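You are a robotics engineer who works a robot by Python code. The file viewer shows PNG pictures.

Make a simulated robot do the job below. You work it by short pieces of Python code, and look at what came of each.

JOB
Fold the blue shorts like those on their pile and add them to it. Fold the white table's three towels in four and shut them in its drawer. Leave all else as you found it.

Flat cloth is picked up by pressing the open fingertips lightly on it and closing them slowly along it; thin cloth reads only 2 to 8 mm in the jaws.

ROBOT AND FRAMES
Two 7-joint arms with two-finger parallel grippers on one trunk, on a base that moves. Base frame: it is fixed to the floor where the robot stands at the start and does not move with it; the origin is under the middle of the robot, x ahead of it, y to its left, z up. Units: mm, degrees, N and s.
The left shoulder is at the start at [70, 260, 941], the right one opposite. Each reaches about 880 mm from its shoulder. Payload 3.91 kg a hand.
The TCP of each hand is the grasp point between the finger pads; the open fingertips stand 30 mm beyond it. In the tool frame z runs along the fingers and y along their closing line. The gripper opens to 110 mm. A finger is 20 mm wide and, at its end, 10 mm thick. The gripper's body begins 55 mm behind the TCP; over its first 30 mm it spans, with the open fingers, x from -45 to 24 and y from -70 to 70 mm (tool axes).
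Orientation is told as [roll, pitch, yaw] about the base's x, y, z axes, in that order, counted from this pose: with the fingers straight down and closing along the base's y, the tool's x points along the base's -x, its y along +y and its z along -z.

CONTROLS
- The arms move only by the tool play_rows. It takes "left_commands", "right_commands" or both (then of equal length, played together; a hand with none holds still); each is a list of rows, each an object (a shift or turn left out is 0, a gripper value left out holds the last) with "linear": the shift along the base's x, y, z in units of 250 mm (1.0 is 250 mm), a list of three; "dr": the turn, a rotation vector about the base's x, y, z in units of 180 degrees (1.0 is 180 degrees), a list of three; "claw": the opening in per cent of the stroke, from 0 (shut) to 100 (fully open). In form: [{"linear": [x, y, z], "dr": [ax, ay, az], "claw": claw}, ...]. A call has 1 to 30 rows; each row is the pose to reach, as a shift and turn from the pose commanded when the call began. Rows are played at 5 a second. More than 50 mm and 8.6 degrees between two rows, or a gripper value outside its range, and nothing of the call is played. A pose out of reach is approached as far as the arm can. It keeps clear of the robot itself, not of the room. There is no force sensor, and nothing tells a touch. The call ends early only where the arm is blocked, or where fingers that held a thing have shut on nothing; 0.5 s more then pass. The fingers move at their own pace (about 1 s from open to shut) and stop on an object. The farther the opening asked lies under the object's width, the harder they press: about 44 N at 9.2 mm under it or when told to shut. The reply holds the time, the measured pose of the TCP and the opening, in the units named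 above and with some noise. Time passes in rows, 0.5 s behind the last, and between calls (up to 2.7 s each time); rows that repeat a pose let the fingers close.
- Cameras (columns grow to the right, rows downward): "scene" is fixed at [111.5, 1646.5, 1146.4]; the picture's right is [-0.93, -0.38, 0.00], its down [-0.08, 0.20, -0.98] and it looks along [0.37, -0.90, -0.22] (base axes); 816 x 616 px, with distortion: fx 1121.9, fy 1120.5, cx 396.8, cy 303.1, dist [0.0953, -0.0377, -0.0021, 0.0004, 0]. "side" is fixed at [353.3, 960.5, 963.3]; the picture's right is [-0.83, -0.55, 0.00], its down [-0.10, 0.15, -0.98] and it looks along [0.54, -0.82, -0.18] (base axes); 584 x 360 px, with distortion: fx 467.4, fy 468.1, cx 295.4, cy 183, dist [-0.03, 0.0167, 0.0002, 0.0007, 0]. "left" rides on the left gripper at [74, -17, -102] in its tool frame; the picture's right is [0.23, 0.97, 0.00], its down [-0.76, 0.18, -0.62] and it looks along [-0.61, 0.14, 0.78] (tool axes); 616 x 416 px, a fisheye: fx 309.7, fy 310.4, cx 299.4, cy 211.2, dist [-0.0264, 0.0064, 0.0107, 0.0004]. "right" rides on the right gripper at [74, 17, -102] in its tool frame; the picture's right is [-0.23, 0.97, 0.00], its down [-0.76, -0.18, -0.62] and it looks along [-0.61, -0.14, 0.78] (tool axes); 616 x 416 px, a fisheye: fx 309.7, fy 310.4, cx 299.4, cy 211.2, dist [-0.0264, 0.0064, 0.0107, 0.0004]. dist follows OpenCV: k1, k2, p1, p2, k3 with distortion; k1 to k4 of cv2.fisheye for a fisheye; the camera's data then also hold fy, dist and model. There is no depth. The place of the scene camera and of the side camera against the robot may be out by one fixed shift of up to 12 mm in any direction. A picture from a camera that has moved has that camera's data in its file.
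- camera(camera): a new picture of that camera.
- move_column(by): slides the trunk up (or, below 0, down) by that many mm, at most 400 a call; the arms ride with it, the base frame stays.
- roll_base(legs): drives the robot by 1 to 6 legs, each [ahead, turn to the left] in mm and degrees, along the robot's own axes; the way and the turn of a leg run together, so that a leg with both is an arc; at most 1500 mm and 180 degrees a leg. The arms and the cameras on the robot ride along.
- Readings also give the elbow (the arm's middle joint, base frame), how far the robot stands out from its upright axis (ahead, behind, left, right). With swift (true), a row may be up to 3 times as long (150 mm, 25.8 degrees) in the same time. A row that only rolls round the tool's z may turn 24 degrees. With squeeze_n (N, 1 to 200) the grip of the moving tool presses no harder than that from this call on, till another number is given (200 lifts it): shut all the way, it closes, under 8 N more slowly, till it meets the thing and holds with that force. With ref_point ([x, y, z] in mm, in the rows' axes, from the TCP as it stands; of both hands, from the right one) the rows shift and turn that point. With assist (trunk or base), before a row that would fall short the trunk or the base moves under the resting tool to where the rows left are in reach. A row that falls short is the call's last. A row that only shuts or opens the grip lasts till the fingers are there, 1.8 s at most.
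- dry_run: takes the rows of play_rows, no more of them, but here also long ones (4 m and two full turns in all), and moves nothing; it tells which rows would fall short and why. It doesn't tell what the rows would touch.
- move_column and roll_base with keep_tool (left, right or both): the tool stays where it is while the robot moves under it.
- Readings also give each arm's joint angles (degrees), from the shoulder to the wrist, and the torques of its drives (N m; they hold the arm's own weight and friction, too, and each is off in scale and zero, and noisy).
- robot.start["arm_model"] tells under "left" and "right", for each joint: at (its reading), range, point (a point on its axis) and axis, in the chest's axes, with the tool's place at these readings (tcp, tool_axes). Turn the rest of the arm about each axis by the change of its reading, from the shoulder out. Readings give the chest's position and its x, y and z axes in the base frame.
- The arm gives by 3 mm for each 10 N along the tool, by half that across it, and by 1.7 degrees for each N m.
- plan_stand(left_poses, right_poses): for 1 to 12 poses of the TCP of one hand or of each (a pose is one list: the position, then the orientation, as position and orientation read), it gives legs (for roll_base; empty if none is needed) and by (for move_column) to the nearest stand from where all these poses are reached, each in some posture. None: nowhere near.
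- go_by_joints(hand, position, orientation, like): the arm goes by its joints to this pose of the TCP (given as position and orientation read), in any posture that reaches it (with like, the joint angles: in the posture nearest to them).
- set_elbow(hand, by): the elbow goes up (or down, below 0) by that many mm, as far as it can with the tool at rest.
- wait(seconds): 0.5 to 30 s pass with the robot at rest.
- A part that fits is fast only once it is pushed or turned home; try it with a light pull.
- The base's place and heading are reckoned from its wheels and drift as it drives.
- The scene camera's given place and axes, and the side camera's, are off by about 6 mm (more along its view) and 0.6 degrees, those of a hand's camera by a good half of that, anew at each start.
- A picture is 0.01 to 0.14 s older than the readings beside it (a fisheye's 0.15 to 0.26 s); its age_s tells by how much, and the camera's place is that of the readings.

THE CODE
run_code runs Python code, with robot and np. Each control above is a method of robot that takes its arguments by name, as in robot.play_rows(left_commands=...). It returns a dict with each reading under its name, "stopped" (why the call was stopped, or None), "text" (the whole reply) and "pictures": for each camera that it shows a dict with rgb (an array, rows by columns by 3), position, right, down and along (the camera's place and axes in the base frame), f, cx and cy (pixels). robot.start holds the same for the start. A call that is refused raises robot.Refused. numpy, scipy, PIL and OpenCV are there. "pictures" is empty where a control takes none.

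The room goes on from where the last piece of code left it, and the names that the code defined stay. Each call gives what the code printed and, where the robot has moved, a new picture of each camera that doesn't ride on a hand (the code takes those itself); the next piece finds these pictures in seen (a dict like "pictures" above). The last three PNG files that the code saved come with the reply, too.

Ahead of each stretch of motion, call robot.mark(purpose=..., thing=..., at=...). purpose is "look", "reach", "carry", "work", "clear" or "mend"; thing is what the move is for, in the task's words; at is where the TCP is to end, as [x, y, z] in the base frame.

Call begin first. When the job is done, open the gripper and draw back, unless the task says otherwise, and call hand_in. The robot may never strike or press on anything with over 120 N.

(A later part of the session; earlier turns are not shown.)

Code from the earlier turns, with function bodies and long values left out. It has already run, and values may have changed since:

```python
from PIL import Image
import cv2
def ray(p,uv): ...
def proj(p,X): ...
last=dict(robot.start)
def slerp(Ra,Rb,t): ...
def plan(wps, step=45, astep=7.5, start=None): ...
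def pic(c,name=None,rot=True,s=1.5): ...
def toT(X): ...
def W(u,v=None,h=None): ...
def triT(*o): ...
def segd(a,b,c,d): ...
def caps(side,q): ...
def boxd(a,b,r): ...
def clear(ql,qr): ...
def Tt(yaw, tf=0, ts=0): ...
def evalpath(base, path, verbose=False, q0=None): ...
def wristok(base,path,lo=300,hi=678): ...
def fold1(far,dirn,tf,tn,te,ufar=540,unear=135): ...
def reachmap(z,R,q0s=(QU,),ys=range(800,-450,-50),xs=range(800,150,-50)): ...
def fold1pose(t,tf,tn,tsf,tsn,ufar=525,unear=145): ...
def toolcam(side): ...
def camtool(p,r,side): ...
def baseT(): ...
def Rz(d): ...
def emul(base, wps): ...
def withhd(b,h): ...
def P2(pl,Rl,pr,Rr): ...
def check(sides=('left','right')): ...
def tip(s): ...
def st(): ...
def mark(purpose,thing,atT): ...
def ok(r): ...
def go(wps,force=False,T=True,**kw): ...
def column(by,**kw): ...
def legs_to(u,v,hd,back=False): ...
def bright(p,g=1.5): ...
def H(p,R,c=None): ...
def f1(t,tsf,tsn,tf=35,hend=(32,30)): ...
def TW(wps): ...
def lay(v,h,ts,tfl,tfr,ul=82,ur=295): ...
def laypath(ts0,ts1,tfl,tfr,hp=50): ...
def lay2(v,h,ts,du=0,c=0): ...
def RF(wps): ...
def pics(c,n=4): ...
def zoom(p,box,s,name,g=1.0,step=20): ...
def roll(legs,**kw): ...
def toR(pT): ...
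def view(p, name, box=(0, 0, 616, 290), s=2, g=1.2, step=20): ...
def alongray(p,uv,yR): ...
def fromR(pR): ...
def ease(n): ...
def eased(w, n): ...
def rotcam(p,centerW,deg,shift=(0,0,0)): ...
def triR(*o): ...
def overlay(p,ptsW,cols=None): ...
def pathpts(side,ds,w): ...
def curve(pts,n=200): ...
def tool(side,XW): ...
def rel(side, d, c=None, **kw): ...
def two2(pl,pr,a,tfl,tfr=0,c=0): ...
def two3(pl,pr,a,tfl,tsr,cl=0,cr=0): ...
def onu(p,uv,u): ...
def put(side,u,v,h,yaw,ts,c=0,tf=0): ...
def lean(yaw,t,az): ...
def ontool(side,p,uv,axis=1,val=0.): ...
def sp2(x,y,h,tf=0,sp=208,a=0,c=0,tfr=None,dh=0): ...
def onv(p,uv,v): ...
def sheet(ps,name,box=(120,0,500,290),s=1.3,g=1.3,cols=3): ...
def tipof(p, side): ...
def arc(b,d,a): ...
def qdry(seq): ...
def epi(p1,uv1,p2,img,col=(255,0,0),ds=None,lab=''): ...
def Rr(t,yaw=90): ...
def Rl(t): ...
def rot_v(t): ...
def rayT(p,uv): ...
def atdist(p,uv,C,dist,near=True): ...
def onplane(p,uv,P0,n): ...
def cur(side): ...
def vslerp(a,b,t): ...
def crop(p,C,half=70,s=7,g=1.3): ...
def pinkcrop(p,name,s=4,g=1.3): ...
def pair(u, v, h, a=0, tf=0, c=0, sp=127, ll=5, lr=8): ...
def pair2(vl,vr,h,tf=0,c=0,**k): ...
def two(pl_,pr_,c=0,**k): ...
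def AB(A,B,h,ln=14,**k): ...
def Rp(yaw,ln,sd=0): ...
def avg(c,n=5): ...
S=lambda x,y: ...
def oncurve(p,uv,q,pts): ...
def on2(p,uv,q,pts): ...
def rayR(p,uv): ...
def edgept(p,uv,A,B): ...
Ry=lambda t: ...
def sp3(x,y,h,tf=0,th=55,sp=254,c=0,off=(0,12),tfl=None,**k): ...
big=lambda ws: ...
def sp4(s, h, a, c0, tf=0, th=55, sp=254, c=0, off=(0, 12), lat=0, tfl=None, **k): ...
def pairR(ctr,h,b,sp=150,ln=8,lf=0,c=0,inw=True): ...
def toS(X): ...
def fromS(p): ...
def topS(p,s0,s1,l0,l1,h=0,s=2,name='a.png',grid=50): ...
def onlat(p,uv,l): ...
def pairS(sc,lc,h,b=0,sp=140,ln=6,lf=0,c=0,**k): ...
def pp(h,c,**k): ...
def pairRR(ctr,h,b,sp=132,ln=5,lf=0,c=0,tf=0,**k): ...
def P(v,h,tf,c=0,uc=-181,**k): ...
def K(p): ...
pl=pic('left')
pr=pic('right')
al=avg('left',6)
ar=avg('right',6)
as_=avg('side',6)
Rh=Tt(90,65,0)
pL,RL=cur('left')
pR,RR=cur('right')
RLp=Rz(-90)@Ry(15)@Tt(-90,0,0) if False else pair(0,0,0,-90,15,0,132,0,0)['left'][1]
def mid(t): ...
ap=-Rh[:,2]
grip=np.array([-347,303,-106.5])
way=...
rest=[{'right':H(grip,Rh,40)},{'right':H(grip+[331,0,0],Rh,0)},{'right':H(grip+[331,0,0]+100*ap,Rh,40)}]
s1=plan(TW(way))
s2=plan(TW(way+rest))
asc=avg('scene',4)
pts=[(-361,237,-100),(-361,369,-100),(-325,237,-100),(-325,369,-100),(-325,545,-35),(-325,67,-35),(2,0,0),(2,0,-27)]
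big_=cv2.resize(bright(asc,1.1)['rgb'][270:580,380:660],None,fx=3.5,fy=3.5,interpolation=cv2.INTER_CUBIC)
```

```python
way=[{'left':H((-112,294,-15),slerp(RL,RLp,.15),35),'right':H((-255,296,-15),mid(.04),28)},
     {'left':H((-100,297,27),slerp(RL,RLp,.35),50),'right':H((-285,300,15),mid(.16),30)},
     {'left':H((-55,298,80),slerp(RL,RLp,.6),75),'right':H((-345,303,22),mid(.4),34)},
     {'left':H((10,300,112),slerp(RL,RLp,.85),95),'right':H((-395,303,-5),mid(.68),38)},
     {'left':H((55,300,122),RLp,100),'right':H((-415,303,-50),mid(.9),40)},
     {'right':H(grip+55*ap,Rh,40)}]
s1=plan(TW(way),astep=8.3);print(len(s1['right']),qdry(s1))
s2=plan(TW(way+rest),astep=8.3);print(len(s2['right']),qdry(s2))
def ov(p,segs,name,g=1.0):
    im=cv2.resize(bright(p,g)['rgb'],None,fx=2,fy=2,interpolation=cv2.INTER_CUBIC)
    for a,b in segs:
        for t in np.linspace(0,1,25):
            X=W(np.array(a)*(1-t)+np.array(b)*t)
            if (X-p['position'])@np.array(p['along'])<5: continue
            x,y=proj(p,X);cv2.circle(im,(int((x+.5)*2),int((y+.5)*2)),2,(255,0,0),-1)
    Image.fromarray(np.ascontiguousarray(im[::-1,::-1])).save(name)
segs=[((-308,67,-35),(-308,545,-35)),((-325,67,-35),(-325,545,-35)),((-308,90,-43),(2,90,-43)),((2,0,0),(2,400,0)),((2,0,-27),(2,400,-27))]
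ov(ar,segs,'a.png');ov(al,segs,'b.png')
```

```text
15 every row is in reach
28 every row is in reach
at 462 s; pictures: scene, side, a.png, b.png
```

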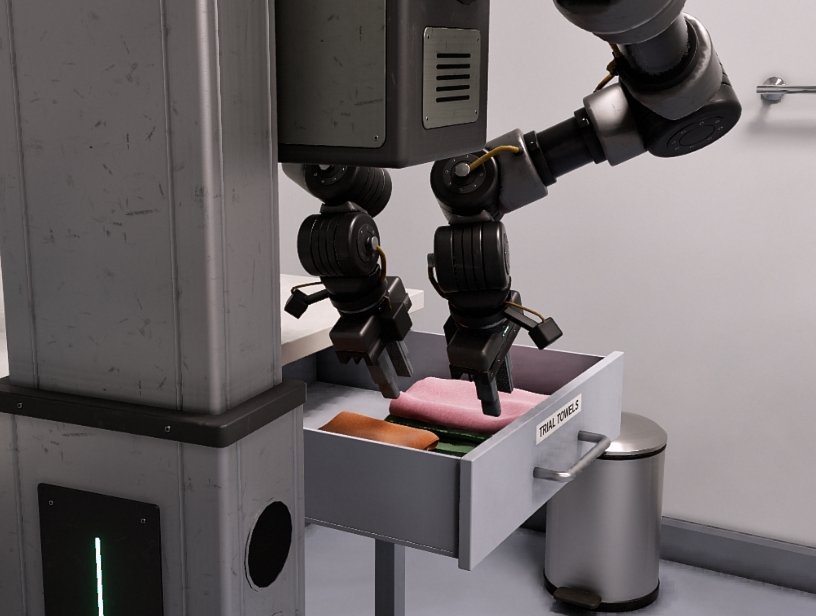

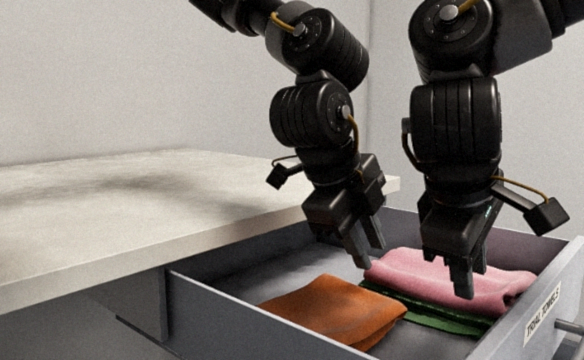

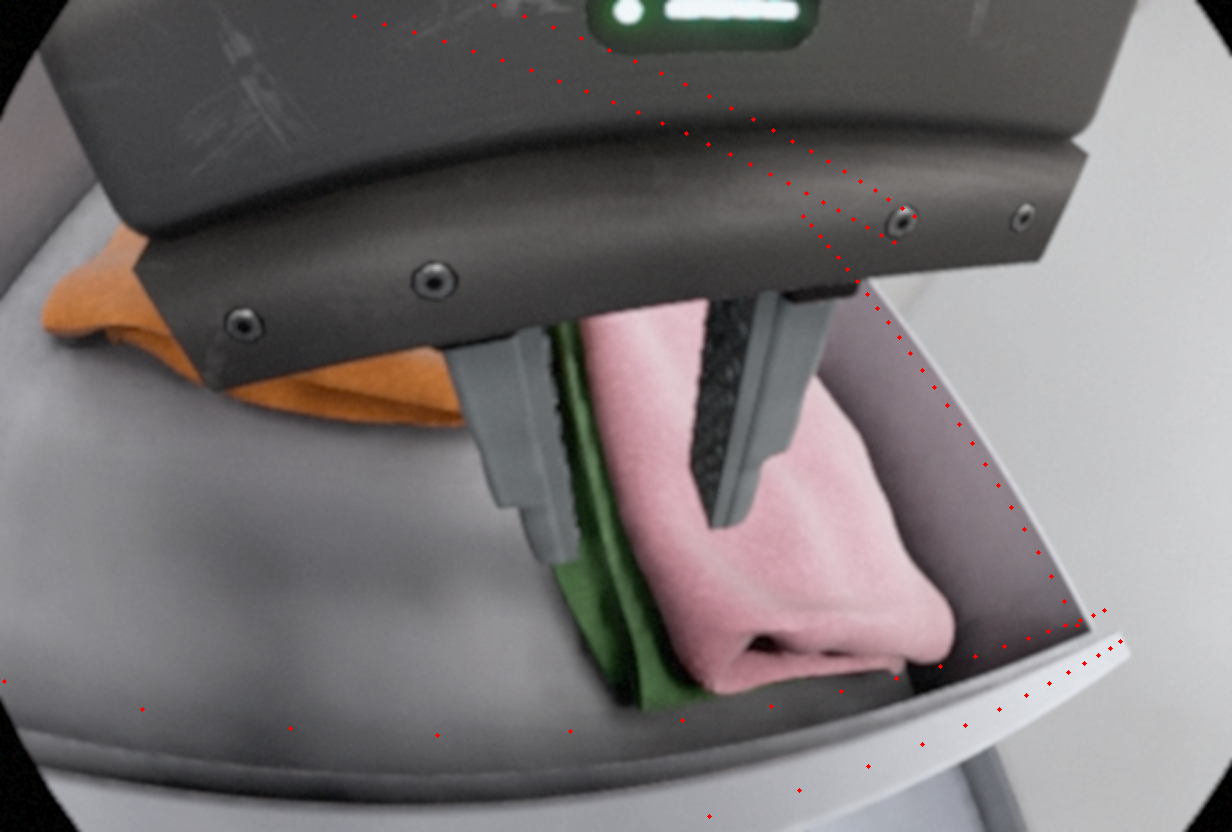

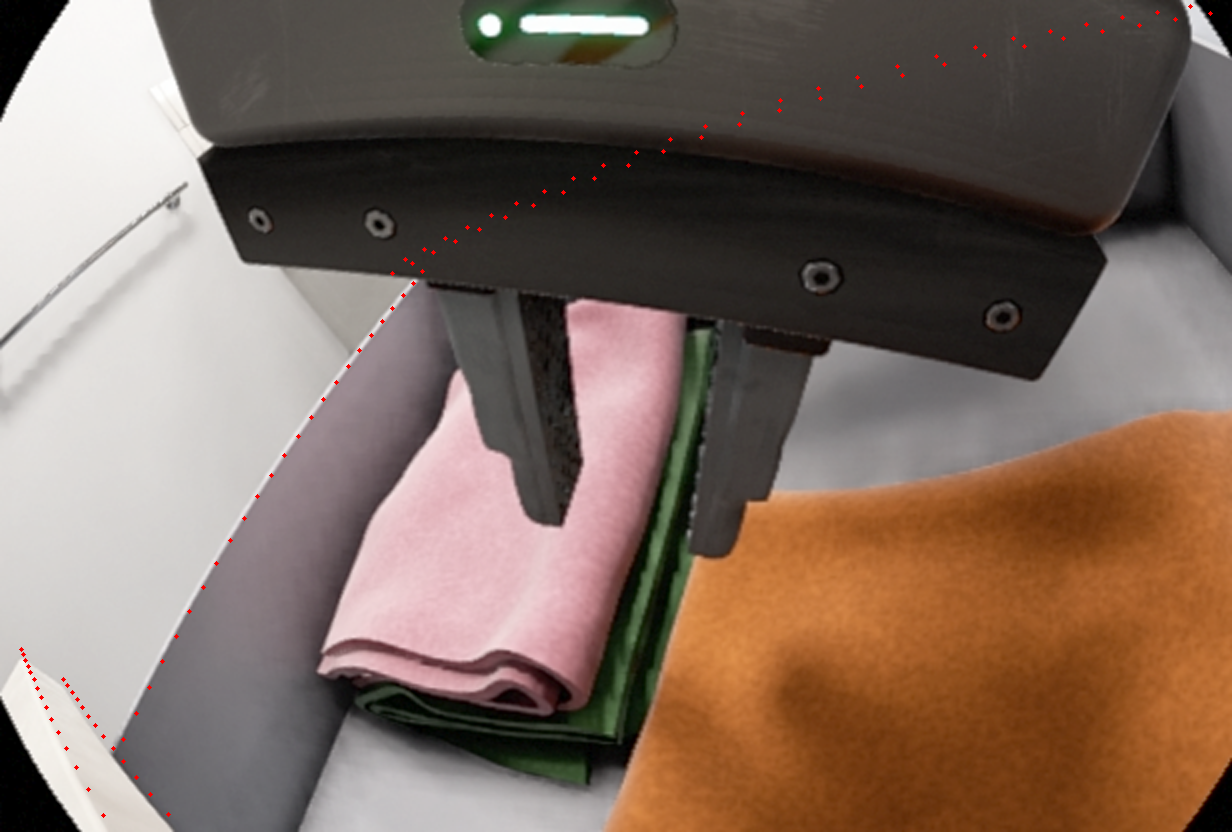

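```python
grip=np.array([-355,303,-106.5])
way[3]['right']=H((-400,303,-3),mid(.68),38);way[4]['right']=H((-422,303,-48),mid(.9),40);way[5]={'right':H(grip+58*ap,Rh,40)}
mark('reach','drawer handle',Rh[:,2]*-30+grip)
r=go(way[:4],astep=8.3)
r1=pic('right')
r=go(way[4:],astep=8.3)
st()
r2=avg('right',4)
segs=[((-370,237,-100),(-370,369,-100)),((-334,67,-35),(-334,545,-35))]
ov(r1,segs,'a.png');ov(r2,segs,'b.png')
```

```text
10 rows; every row is in reach
5 rows; every row is in reach
t 466.3 baseT [-196.5  731.9  -85.3  448.6] stopped None
  left tip [ 54.7 300.  121.9] w 109.7 q [ 102.   32. -117.  131.  -68.  -21.   91.] tq [22.89, -1.72, 7.53, 0.04, 0.01, -0.44, -0.21]
  right tip [-407.8  303.2  -82.1] w 44.4 q [  52.   51. -120.   78.   12.   42.  -47.] tq [15.65, 9.04, 4.99, -1.91, 1.07, 0.72, 0.12]
at 466 s; pictures: scene, side, a.png, b.png
```

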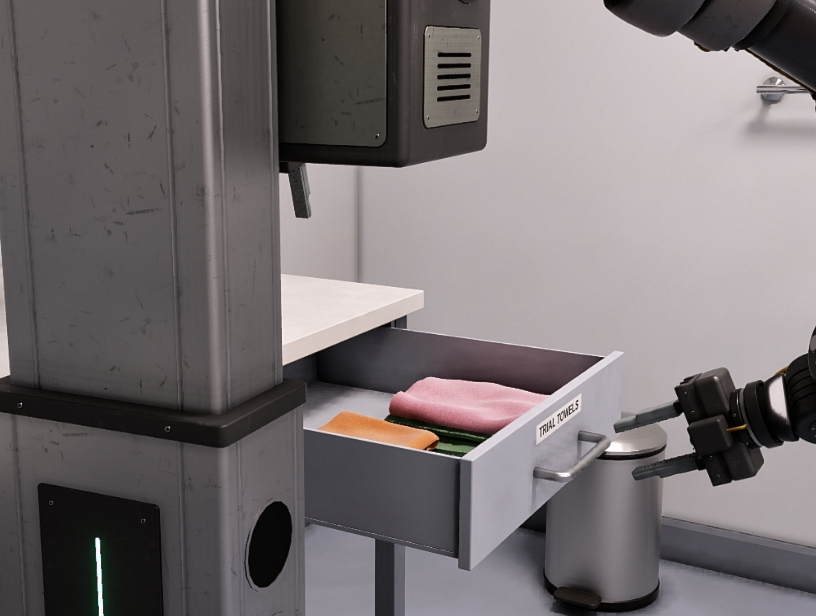

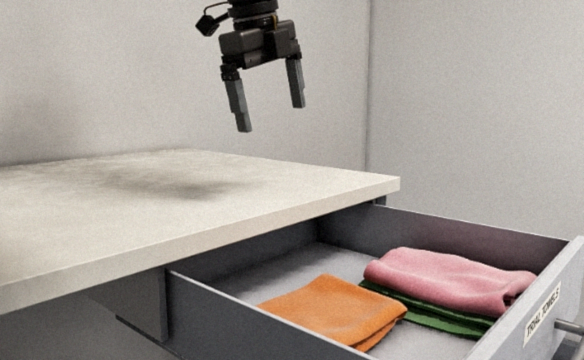

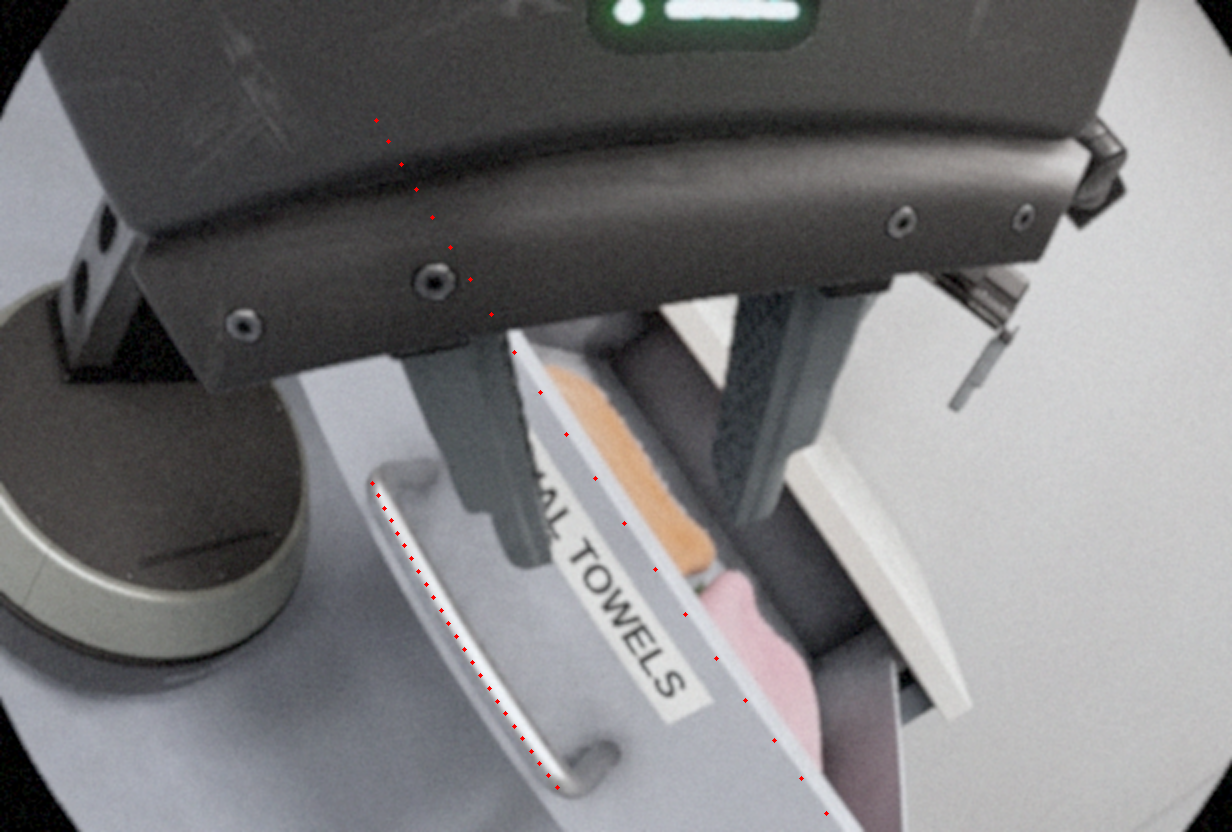

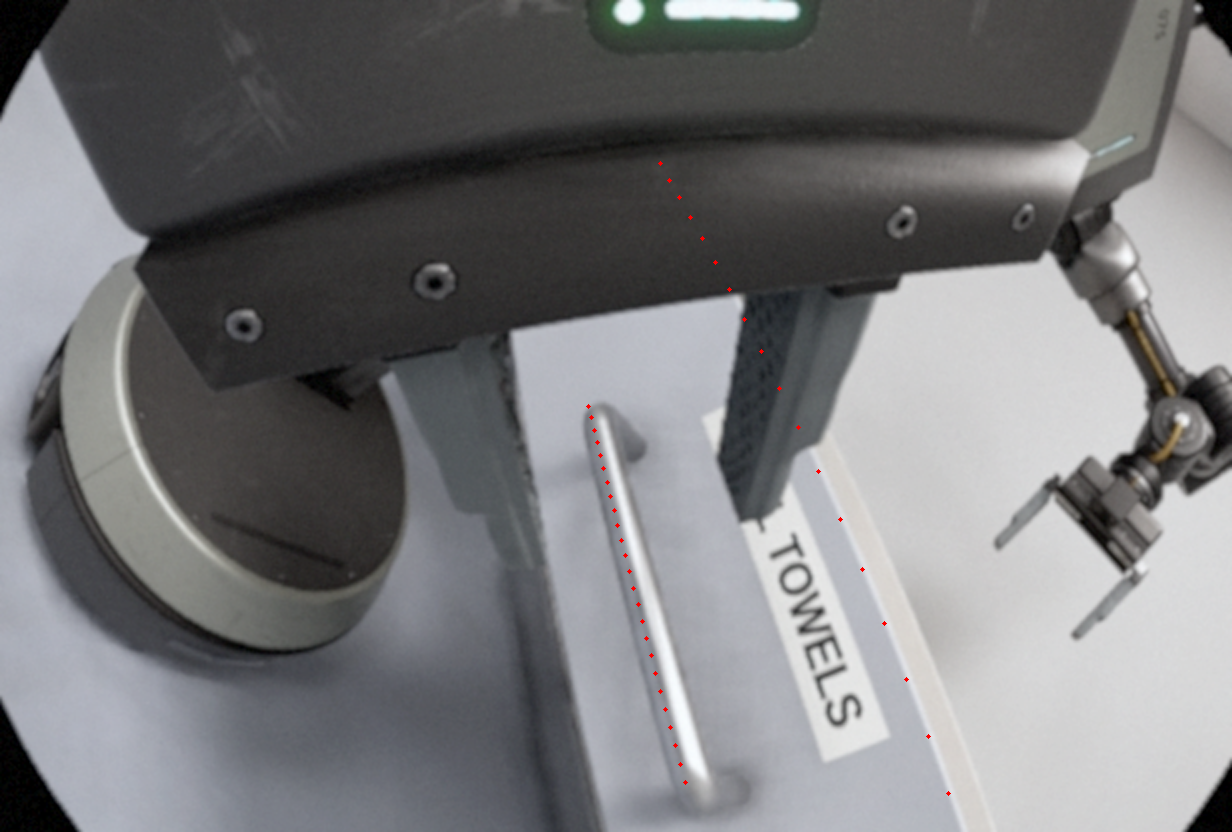

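```python
rw=lambda X,Y:((1231-X)/2-.25,(831-Y)/2-.25)
print('far',triT((r1,rw(379,480)),(r2,rw(598,412))))
print('near',triT((r1,rw(566,783)),(r2,rw(702,795))))
print('label c',triT((r1,rw(668,722)),(r2,rw(826,762))),triT((r1,rw(712,701)),(r2,rw(889,736))))
def onh(p,uv,h):
    v=ray(p,uv);o=np.array(p['position']);z=W((0,0,h))[2];return toT(o+v*(z-o[2])/v[2]).round(1)
print('panel outer top r1',[onh(r1,rw(*x),-35) for x in[(528,376),(620,508),(720,660),(830,815)]])
print('table top edge r1',[onh(r1,rw(*x),0) for x in[(700,320),(850,510),(970,705)]])
print('rim r1',[onh(r1,rw(*x),-43) for x in[(893,665),(903,820)]])
print('rim al',[onh(al,rw(*x),-43) for x in[(415,283),(260,492),(120,742)]])
print('rim ar',[onh(ar,rw(*x),-43) for x in[(868,280),(990,455),(1088,625)]])
print('panel inner ar',[onh(ar,rw(*x),-35) for x in[(50,770),(400,803),(800,760),(1118,632)]])
view(r1,'a.png',box=(100,0,320,280),s=4,g=.9)
view(r2,'b.png',box=(100,0,340,280),s=4,g=.9)
```

```text
far (array([-365.3,  369.2,  -99.1]), [1.1, 1.2])
near (array([-363.7,  233.8,  -99.4]), [2.5, 3.1])
label c (array([-330.7,  231.4,  -67.7]), [0.8, 1.0]) (array([-332.7,  231.6,  -46.3]), [0.5, 0.6])
panel outer top r1 [array([-335.4,  373.3,  -35. ]), array([-329.5,  312. ,  -35. ]), array([-331.6,  244.3,  -35. ]), array([-331.9,  164. ,  -35. ])]
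table top edge r1 [array([ -5.6, 445.4,   0. ]), array([123.4, 217.7,   0. ]), array([ 61.5, -25.2,   0. ])]
rim r1 [array([ 51.8,  67.5, -43. ]), array([-226.2,   75.7,  -43. ])]
rim al [array([-292. ,   94.6,  -43. ]), array([-129.8,   89.7,  -43. ]), array([  4.3,  87.6, -43. ])]
rim ar [array([-63.3,  69.2, -43. ]), array([-209.9,   74.9,  -43. ]), array([-309.8,   74.8,  -43. ])]
panel inner ar [array([-317.9,  397.2,  -35. ]), array([-317.6,  352. ,  -35. ]), array([-319.6,  283.5,  -35. ]), array([-320.5,   63.3,  -35. ])]
at 466 s; pictures: a.png, b.png
```

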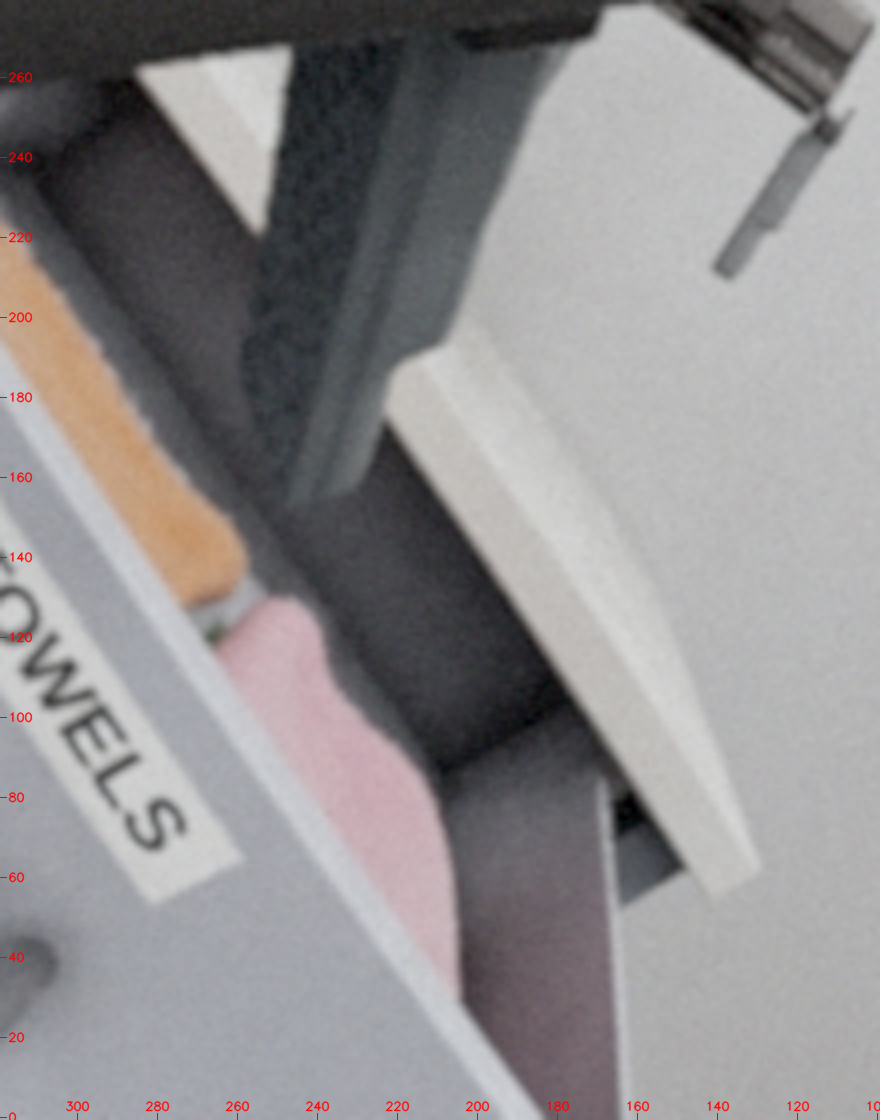

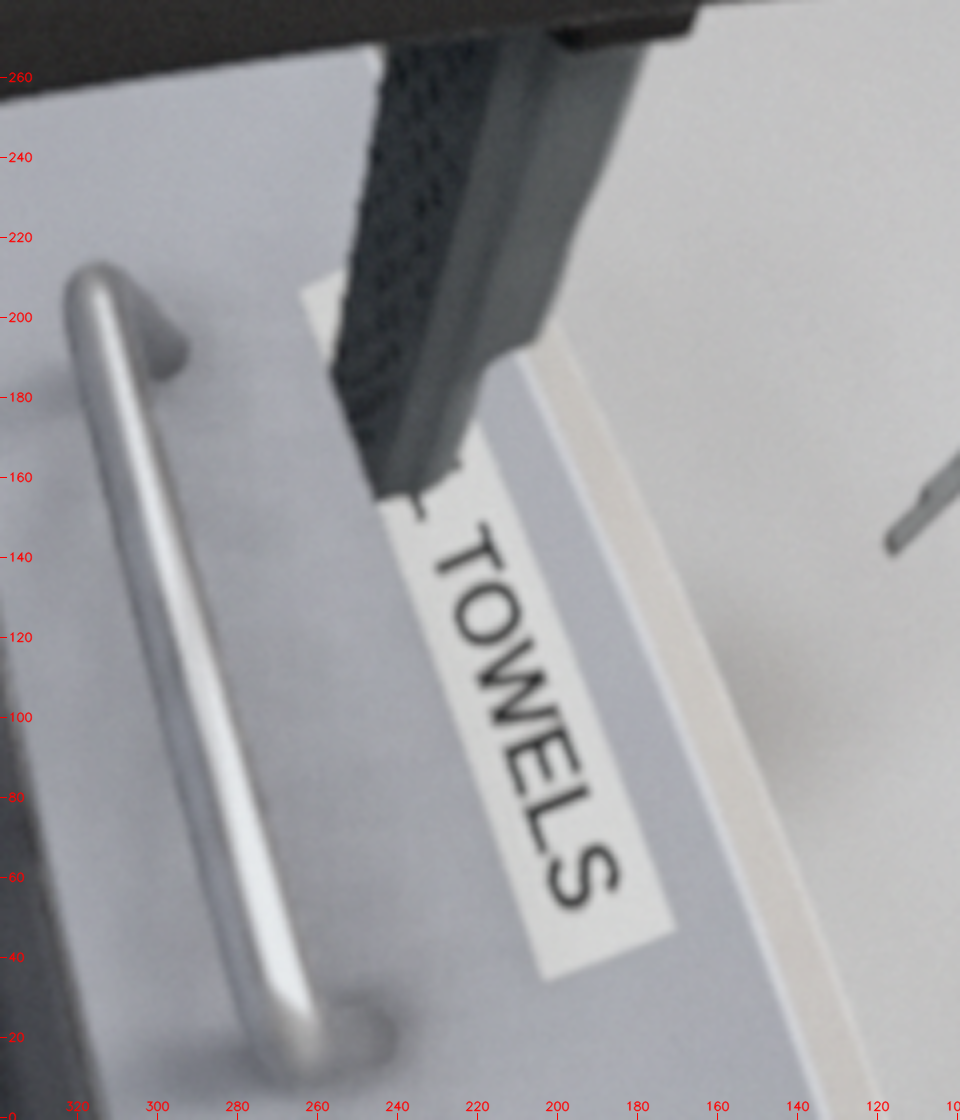

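```python
grip=np.array([-352,302,-105.])
r=go([{'right':H(grip+25*ap,Rh,34)},{'right':H(grip+6*ap,Rh,30)},{'right':H(grip,Rh,28)},{'right':(None,None,0)}],squeeze_n=30)
st()
w=last['right_gripper_width']
tq0=np.array(last['right_joint torques'])
if 7<w<15:
    mark('work','shut the drawer',grip+[331,-4,0]-30*Rh[:,2])
    r=go(eased({'right':H(grip+[320,-4,0],Rh,0)},16),T=False)
    st()
r3=avg('right',3)
view(r3,'a.png',box=(60,0,480,290),s=2.5,g=1.0)
zoom(avg('scene',3),(270,250,480,480),4.5,'b.png',1.3)
zoom(avg('side',3),(200,150,450,360),4.5,'c.png',1.3)
```

```text
4 rows; every row is in reach
t 468.3 baseT [-196.6  731.9  -85.3  448.6] stopped None
  left tip [ 54.4 300.1 122. ] w 109.7 q [ 102.   31. -117.  131.  -68.  -21.   91.] tq [23.17, -1.46, 7.31, 0.54, 0.05, -0.35, -0.25]
  right tip [-353.1  301.9 -105. ] w 11.8 q [  50.   45. -118.   76.   12.   37.  -46.] tq [15.29, 7.51, 4.87, -0.4, 1.06, 0.94, 0.08]
16 rows; every row is in reach
t 471.8 baseT [-196.5  732.8  -85.3  449.3] stopped None
  left tip [ 54.5 300.8 122.4] w 109.7 q [ 102.   31. -117.  131.  -68.  -21.   91.] tq [23.65, -0.44, 7.02, 0.47, 0.12, -0.38, -0.26]
  right tip [ -32.2  302.  -104.6] w 11.8 q [  48.    9. -111.   65.    6.   14.  -38.] tq [21.53, -0.7, 8.98, -1.91, 2.49, -0.35, 0.12]
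at 472 s; pictures: scene, side, a.png, b.png, c.png
```

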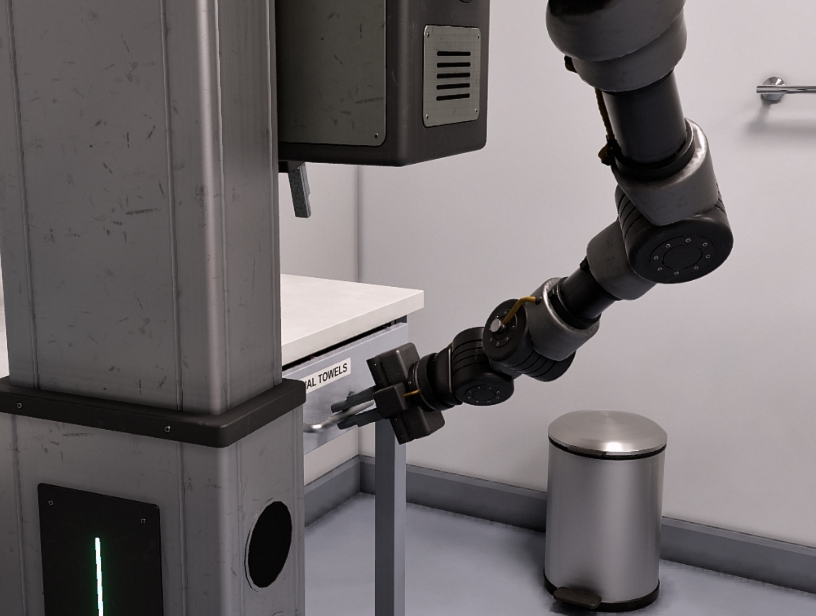

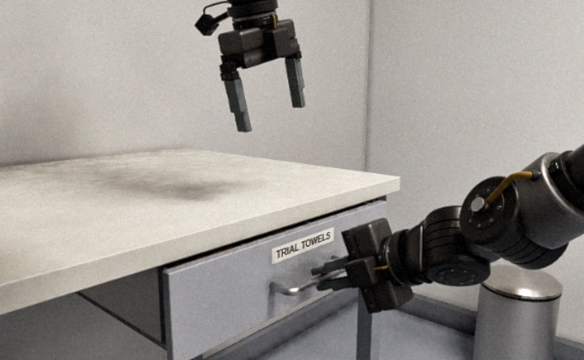

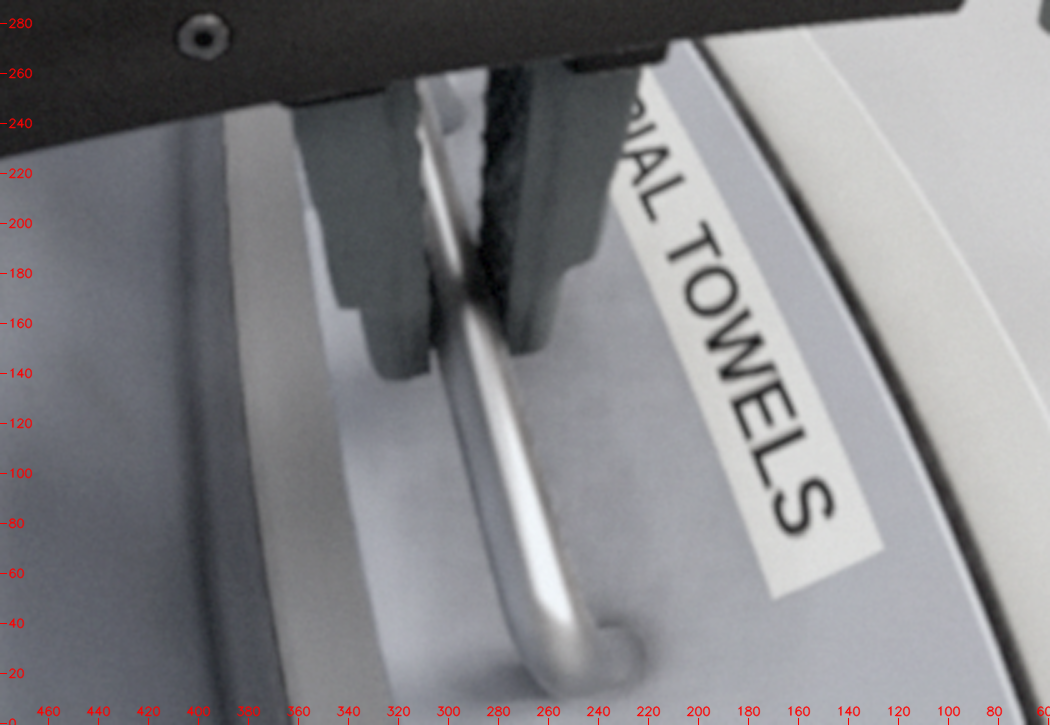

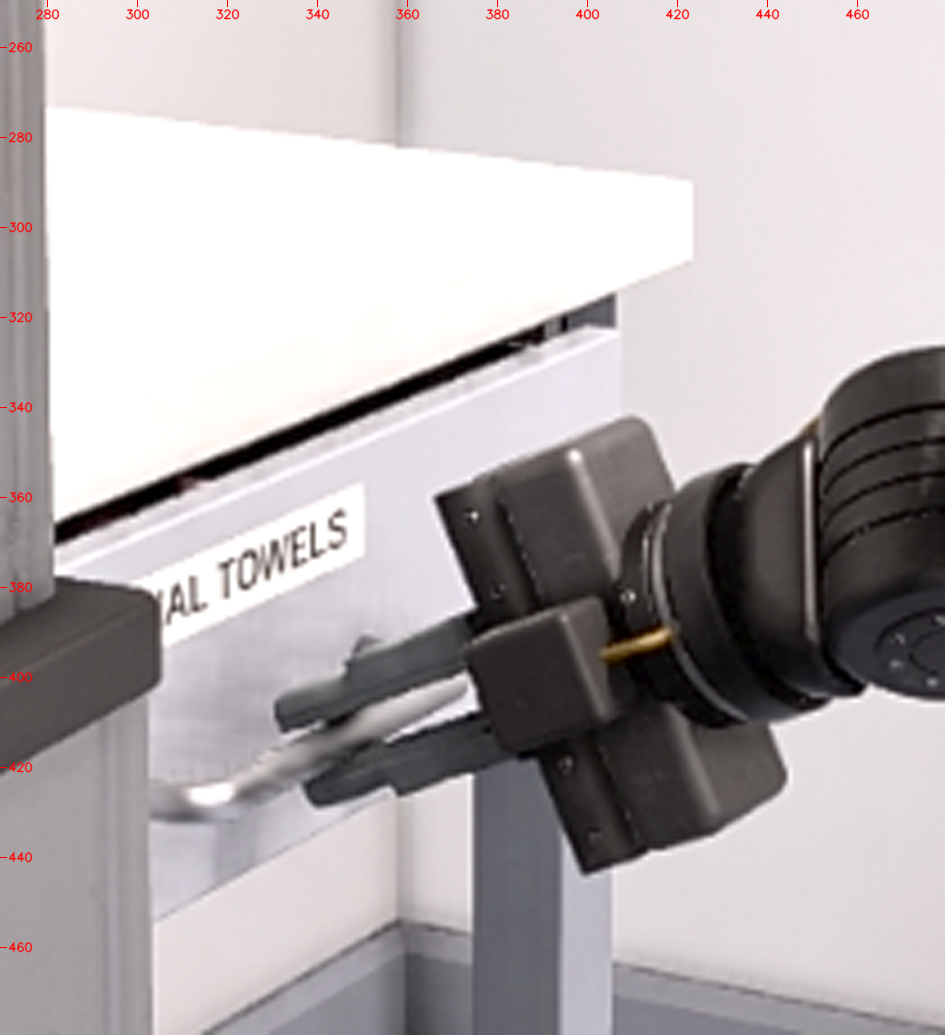

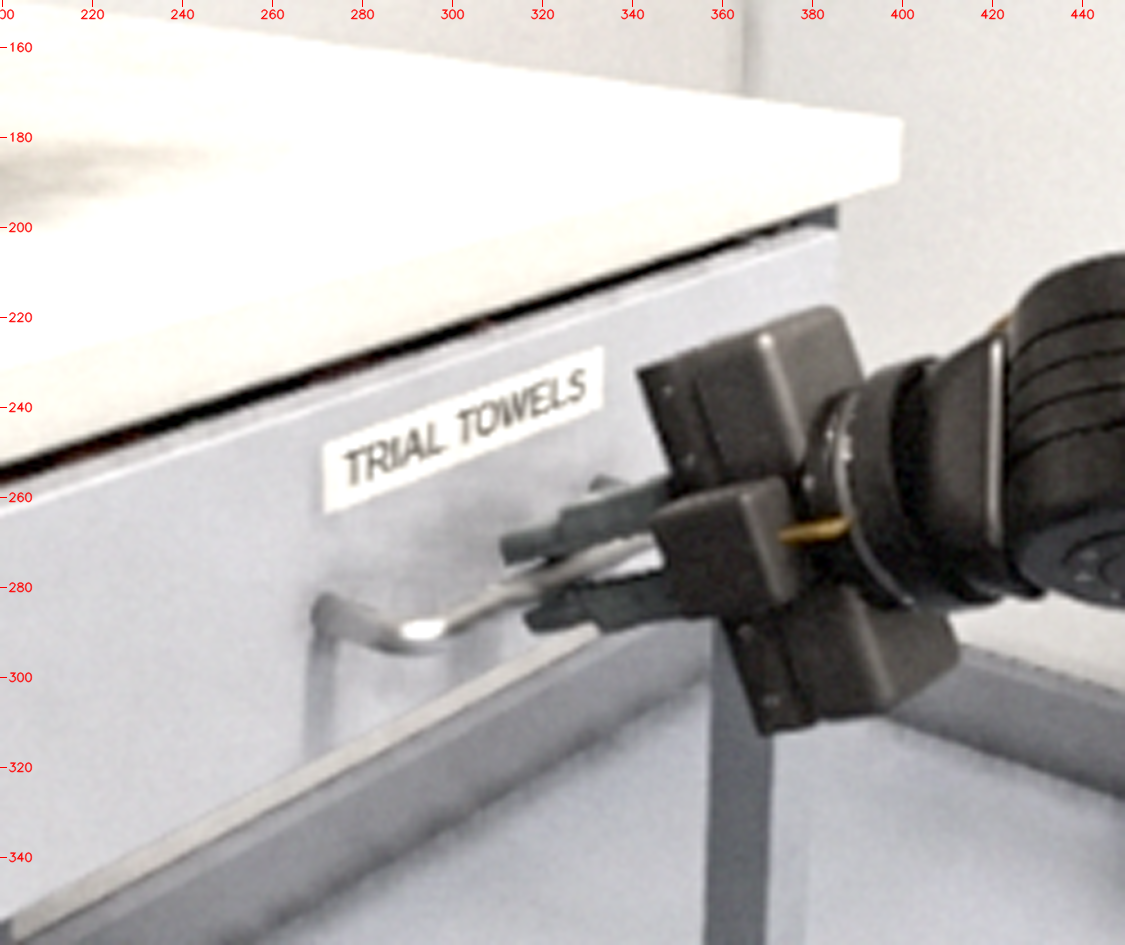

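```python
s0=robot.start['pictures']
a_s=avg('side',4);a_c=avg('scene',4)
def two(p0,p1,box,s,name,g=1.0):
    ims=[]
    for p in(p0,p1):
        zoom(p,box,s,'tmp_.png',g,10);ims.append(np.array(Image.open('tmp_.png')))
    Image.fromarray(np.hstack(ims)).save(name)
two(s0['scene'],a_c,(360,280,440,380),8,'a.png')
two(s0['side'],a_s,(130,230,230,360),7,'b.png',1.3)
two(s0['side'],a_s,(255,180,405,300),5,'c.png')
```

```text
at 472 s; pictures: b.png, tmp_.png, c.png
```

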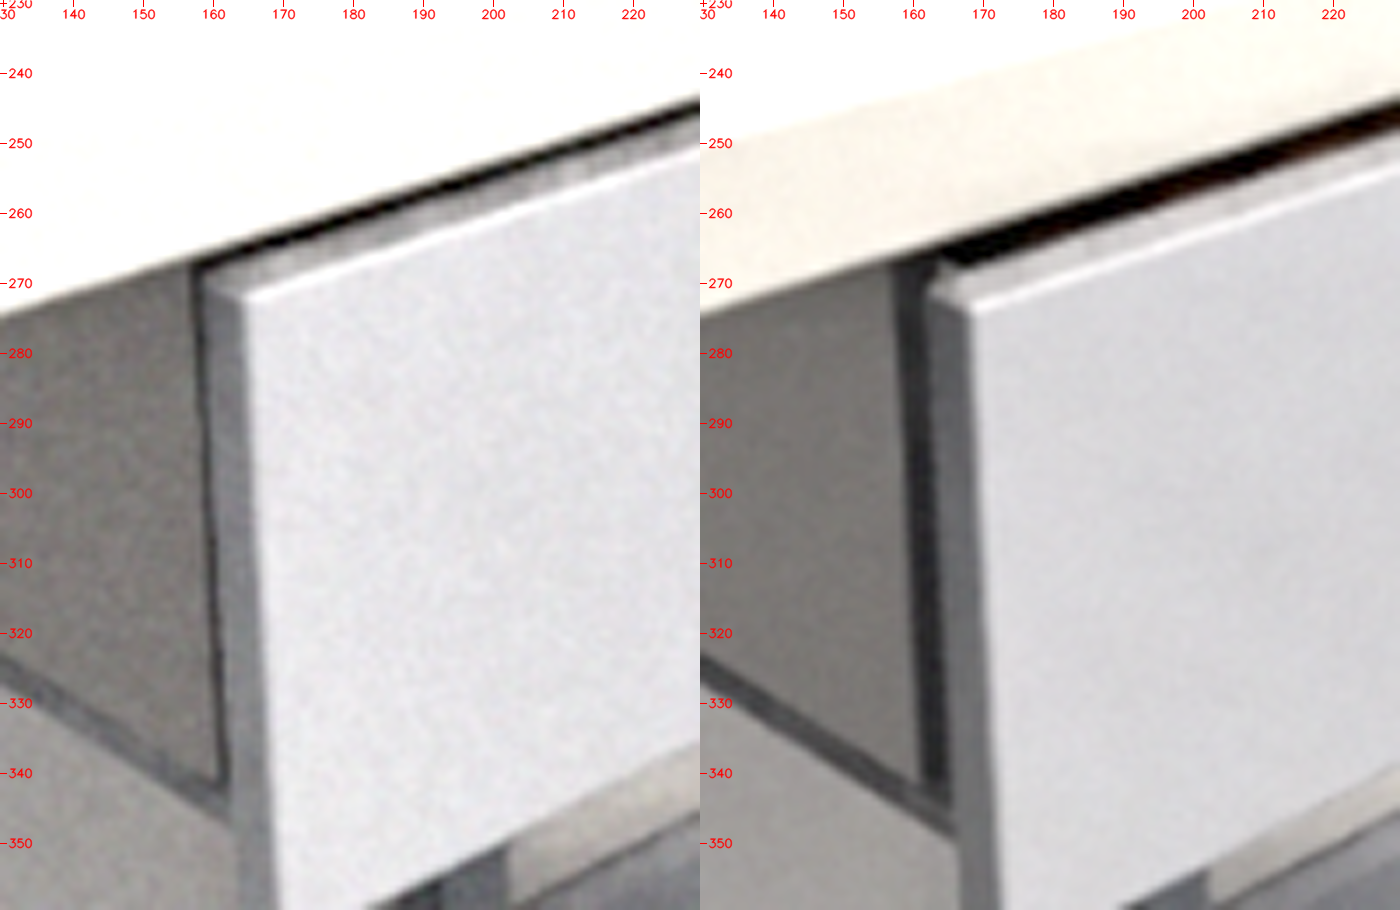

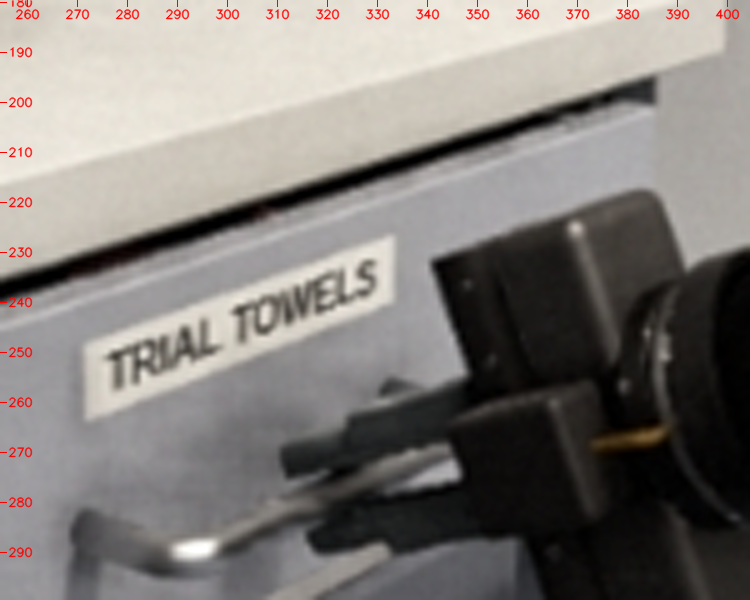

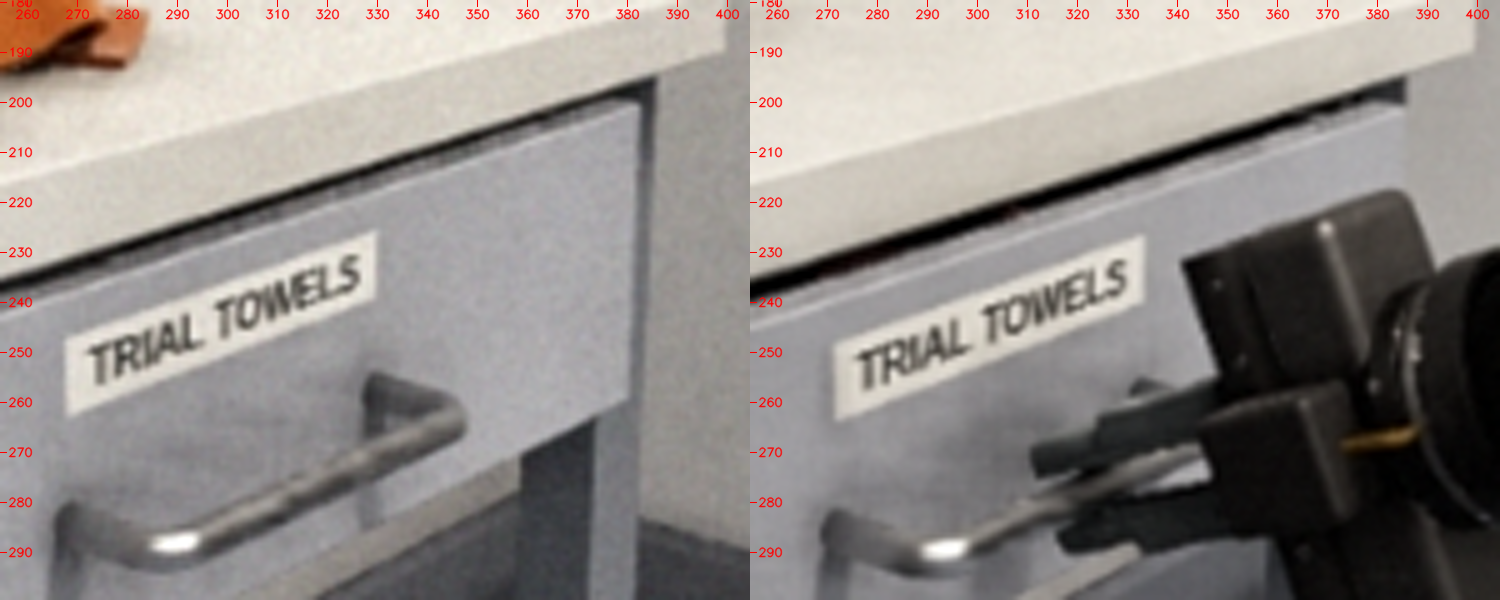

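```python
d=proj(a_s,W((-8,370,-55)))-proj(a_s,W((2,370,-55)));print('px per 10 mm',d)
def shift(p0,p1,box):
    g=lambda p:cv2.resize(cv2.cvtColor(p['rgb'],cv2.COLOR_RGB2GRAY),None,fx=8,fy=8,interpolation=cv2.INTER_CUBIC)
    A,B=g(p0),g(p1);x0,y0,x1,y1=[8*k for k in box]
    m=cv2.matchTemplate(B[y0-64:y1+64,x0-64:x1+64],A[y0:y1,x0:x1],cv2.TM_CCOEFF_NORMED);_,v,_,l=cv2.minMaxLoc(m)
    return (np.array(l)-64)/8,round(v,2)
sh=shift(s0['side'],a_s,(264,243,296,266));print(sh, sh[0][0]/d[0]*10)
left=float(np.clip(sh[0][0]/d[0]*10,5,11))
r=go([{'right':H(grip+[320+left*.6,-2,0],Rh,0)},{'right':H(grip+[320+left+2.5,-1,0],Rh,0)}])
st()
a_s=avg('side',4);sh=shift(s0['side'],a_s,(264,243,296,266));print(sh, sh[0][0]/d[0]*10)
two(s0['side'],a_s,(130,230,230,360),7,'b.png',1.3)
```

```text
px per 10 mm [5.2 1.7]
(array([3.6, 1. ]), 0.95) 6.9490814872781215
2 rows; every row is in reach
t 472.5 baseT [-196.7  732.3  -85.3  449.3] stopped None
  left tip [ 54.3 300.4 122.3] w 109.7 q [ 102.   31. -117.  131.  -68.  -21.   91.] tq [22.73, -0.83, 7.23, 0.2, 0.12, -0.35, -0.24]
  right tip [ -25.5  302.  -104.6] w 11.8 q [  48.    8. -111.   65.    5.   14.  -38.] tq [19.13, -4.88, 7.89, 0.01, 2.13, 0.59, 0.16]
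(array([0.1, 0. ]), 0.99) 0.23962349956131457
at 472 s; pictures: scene, side, tmp_.png, b.png
```

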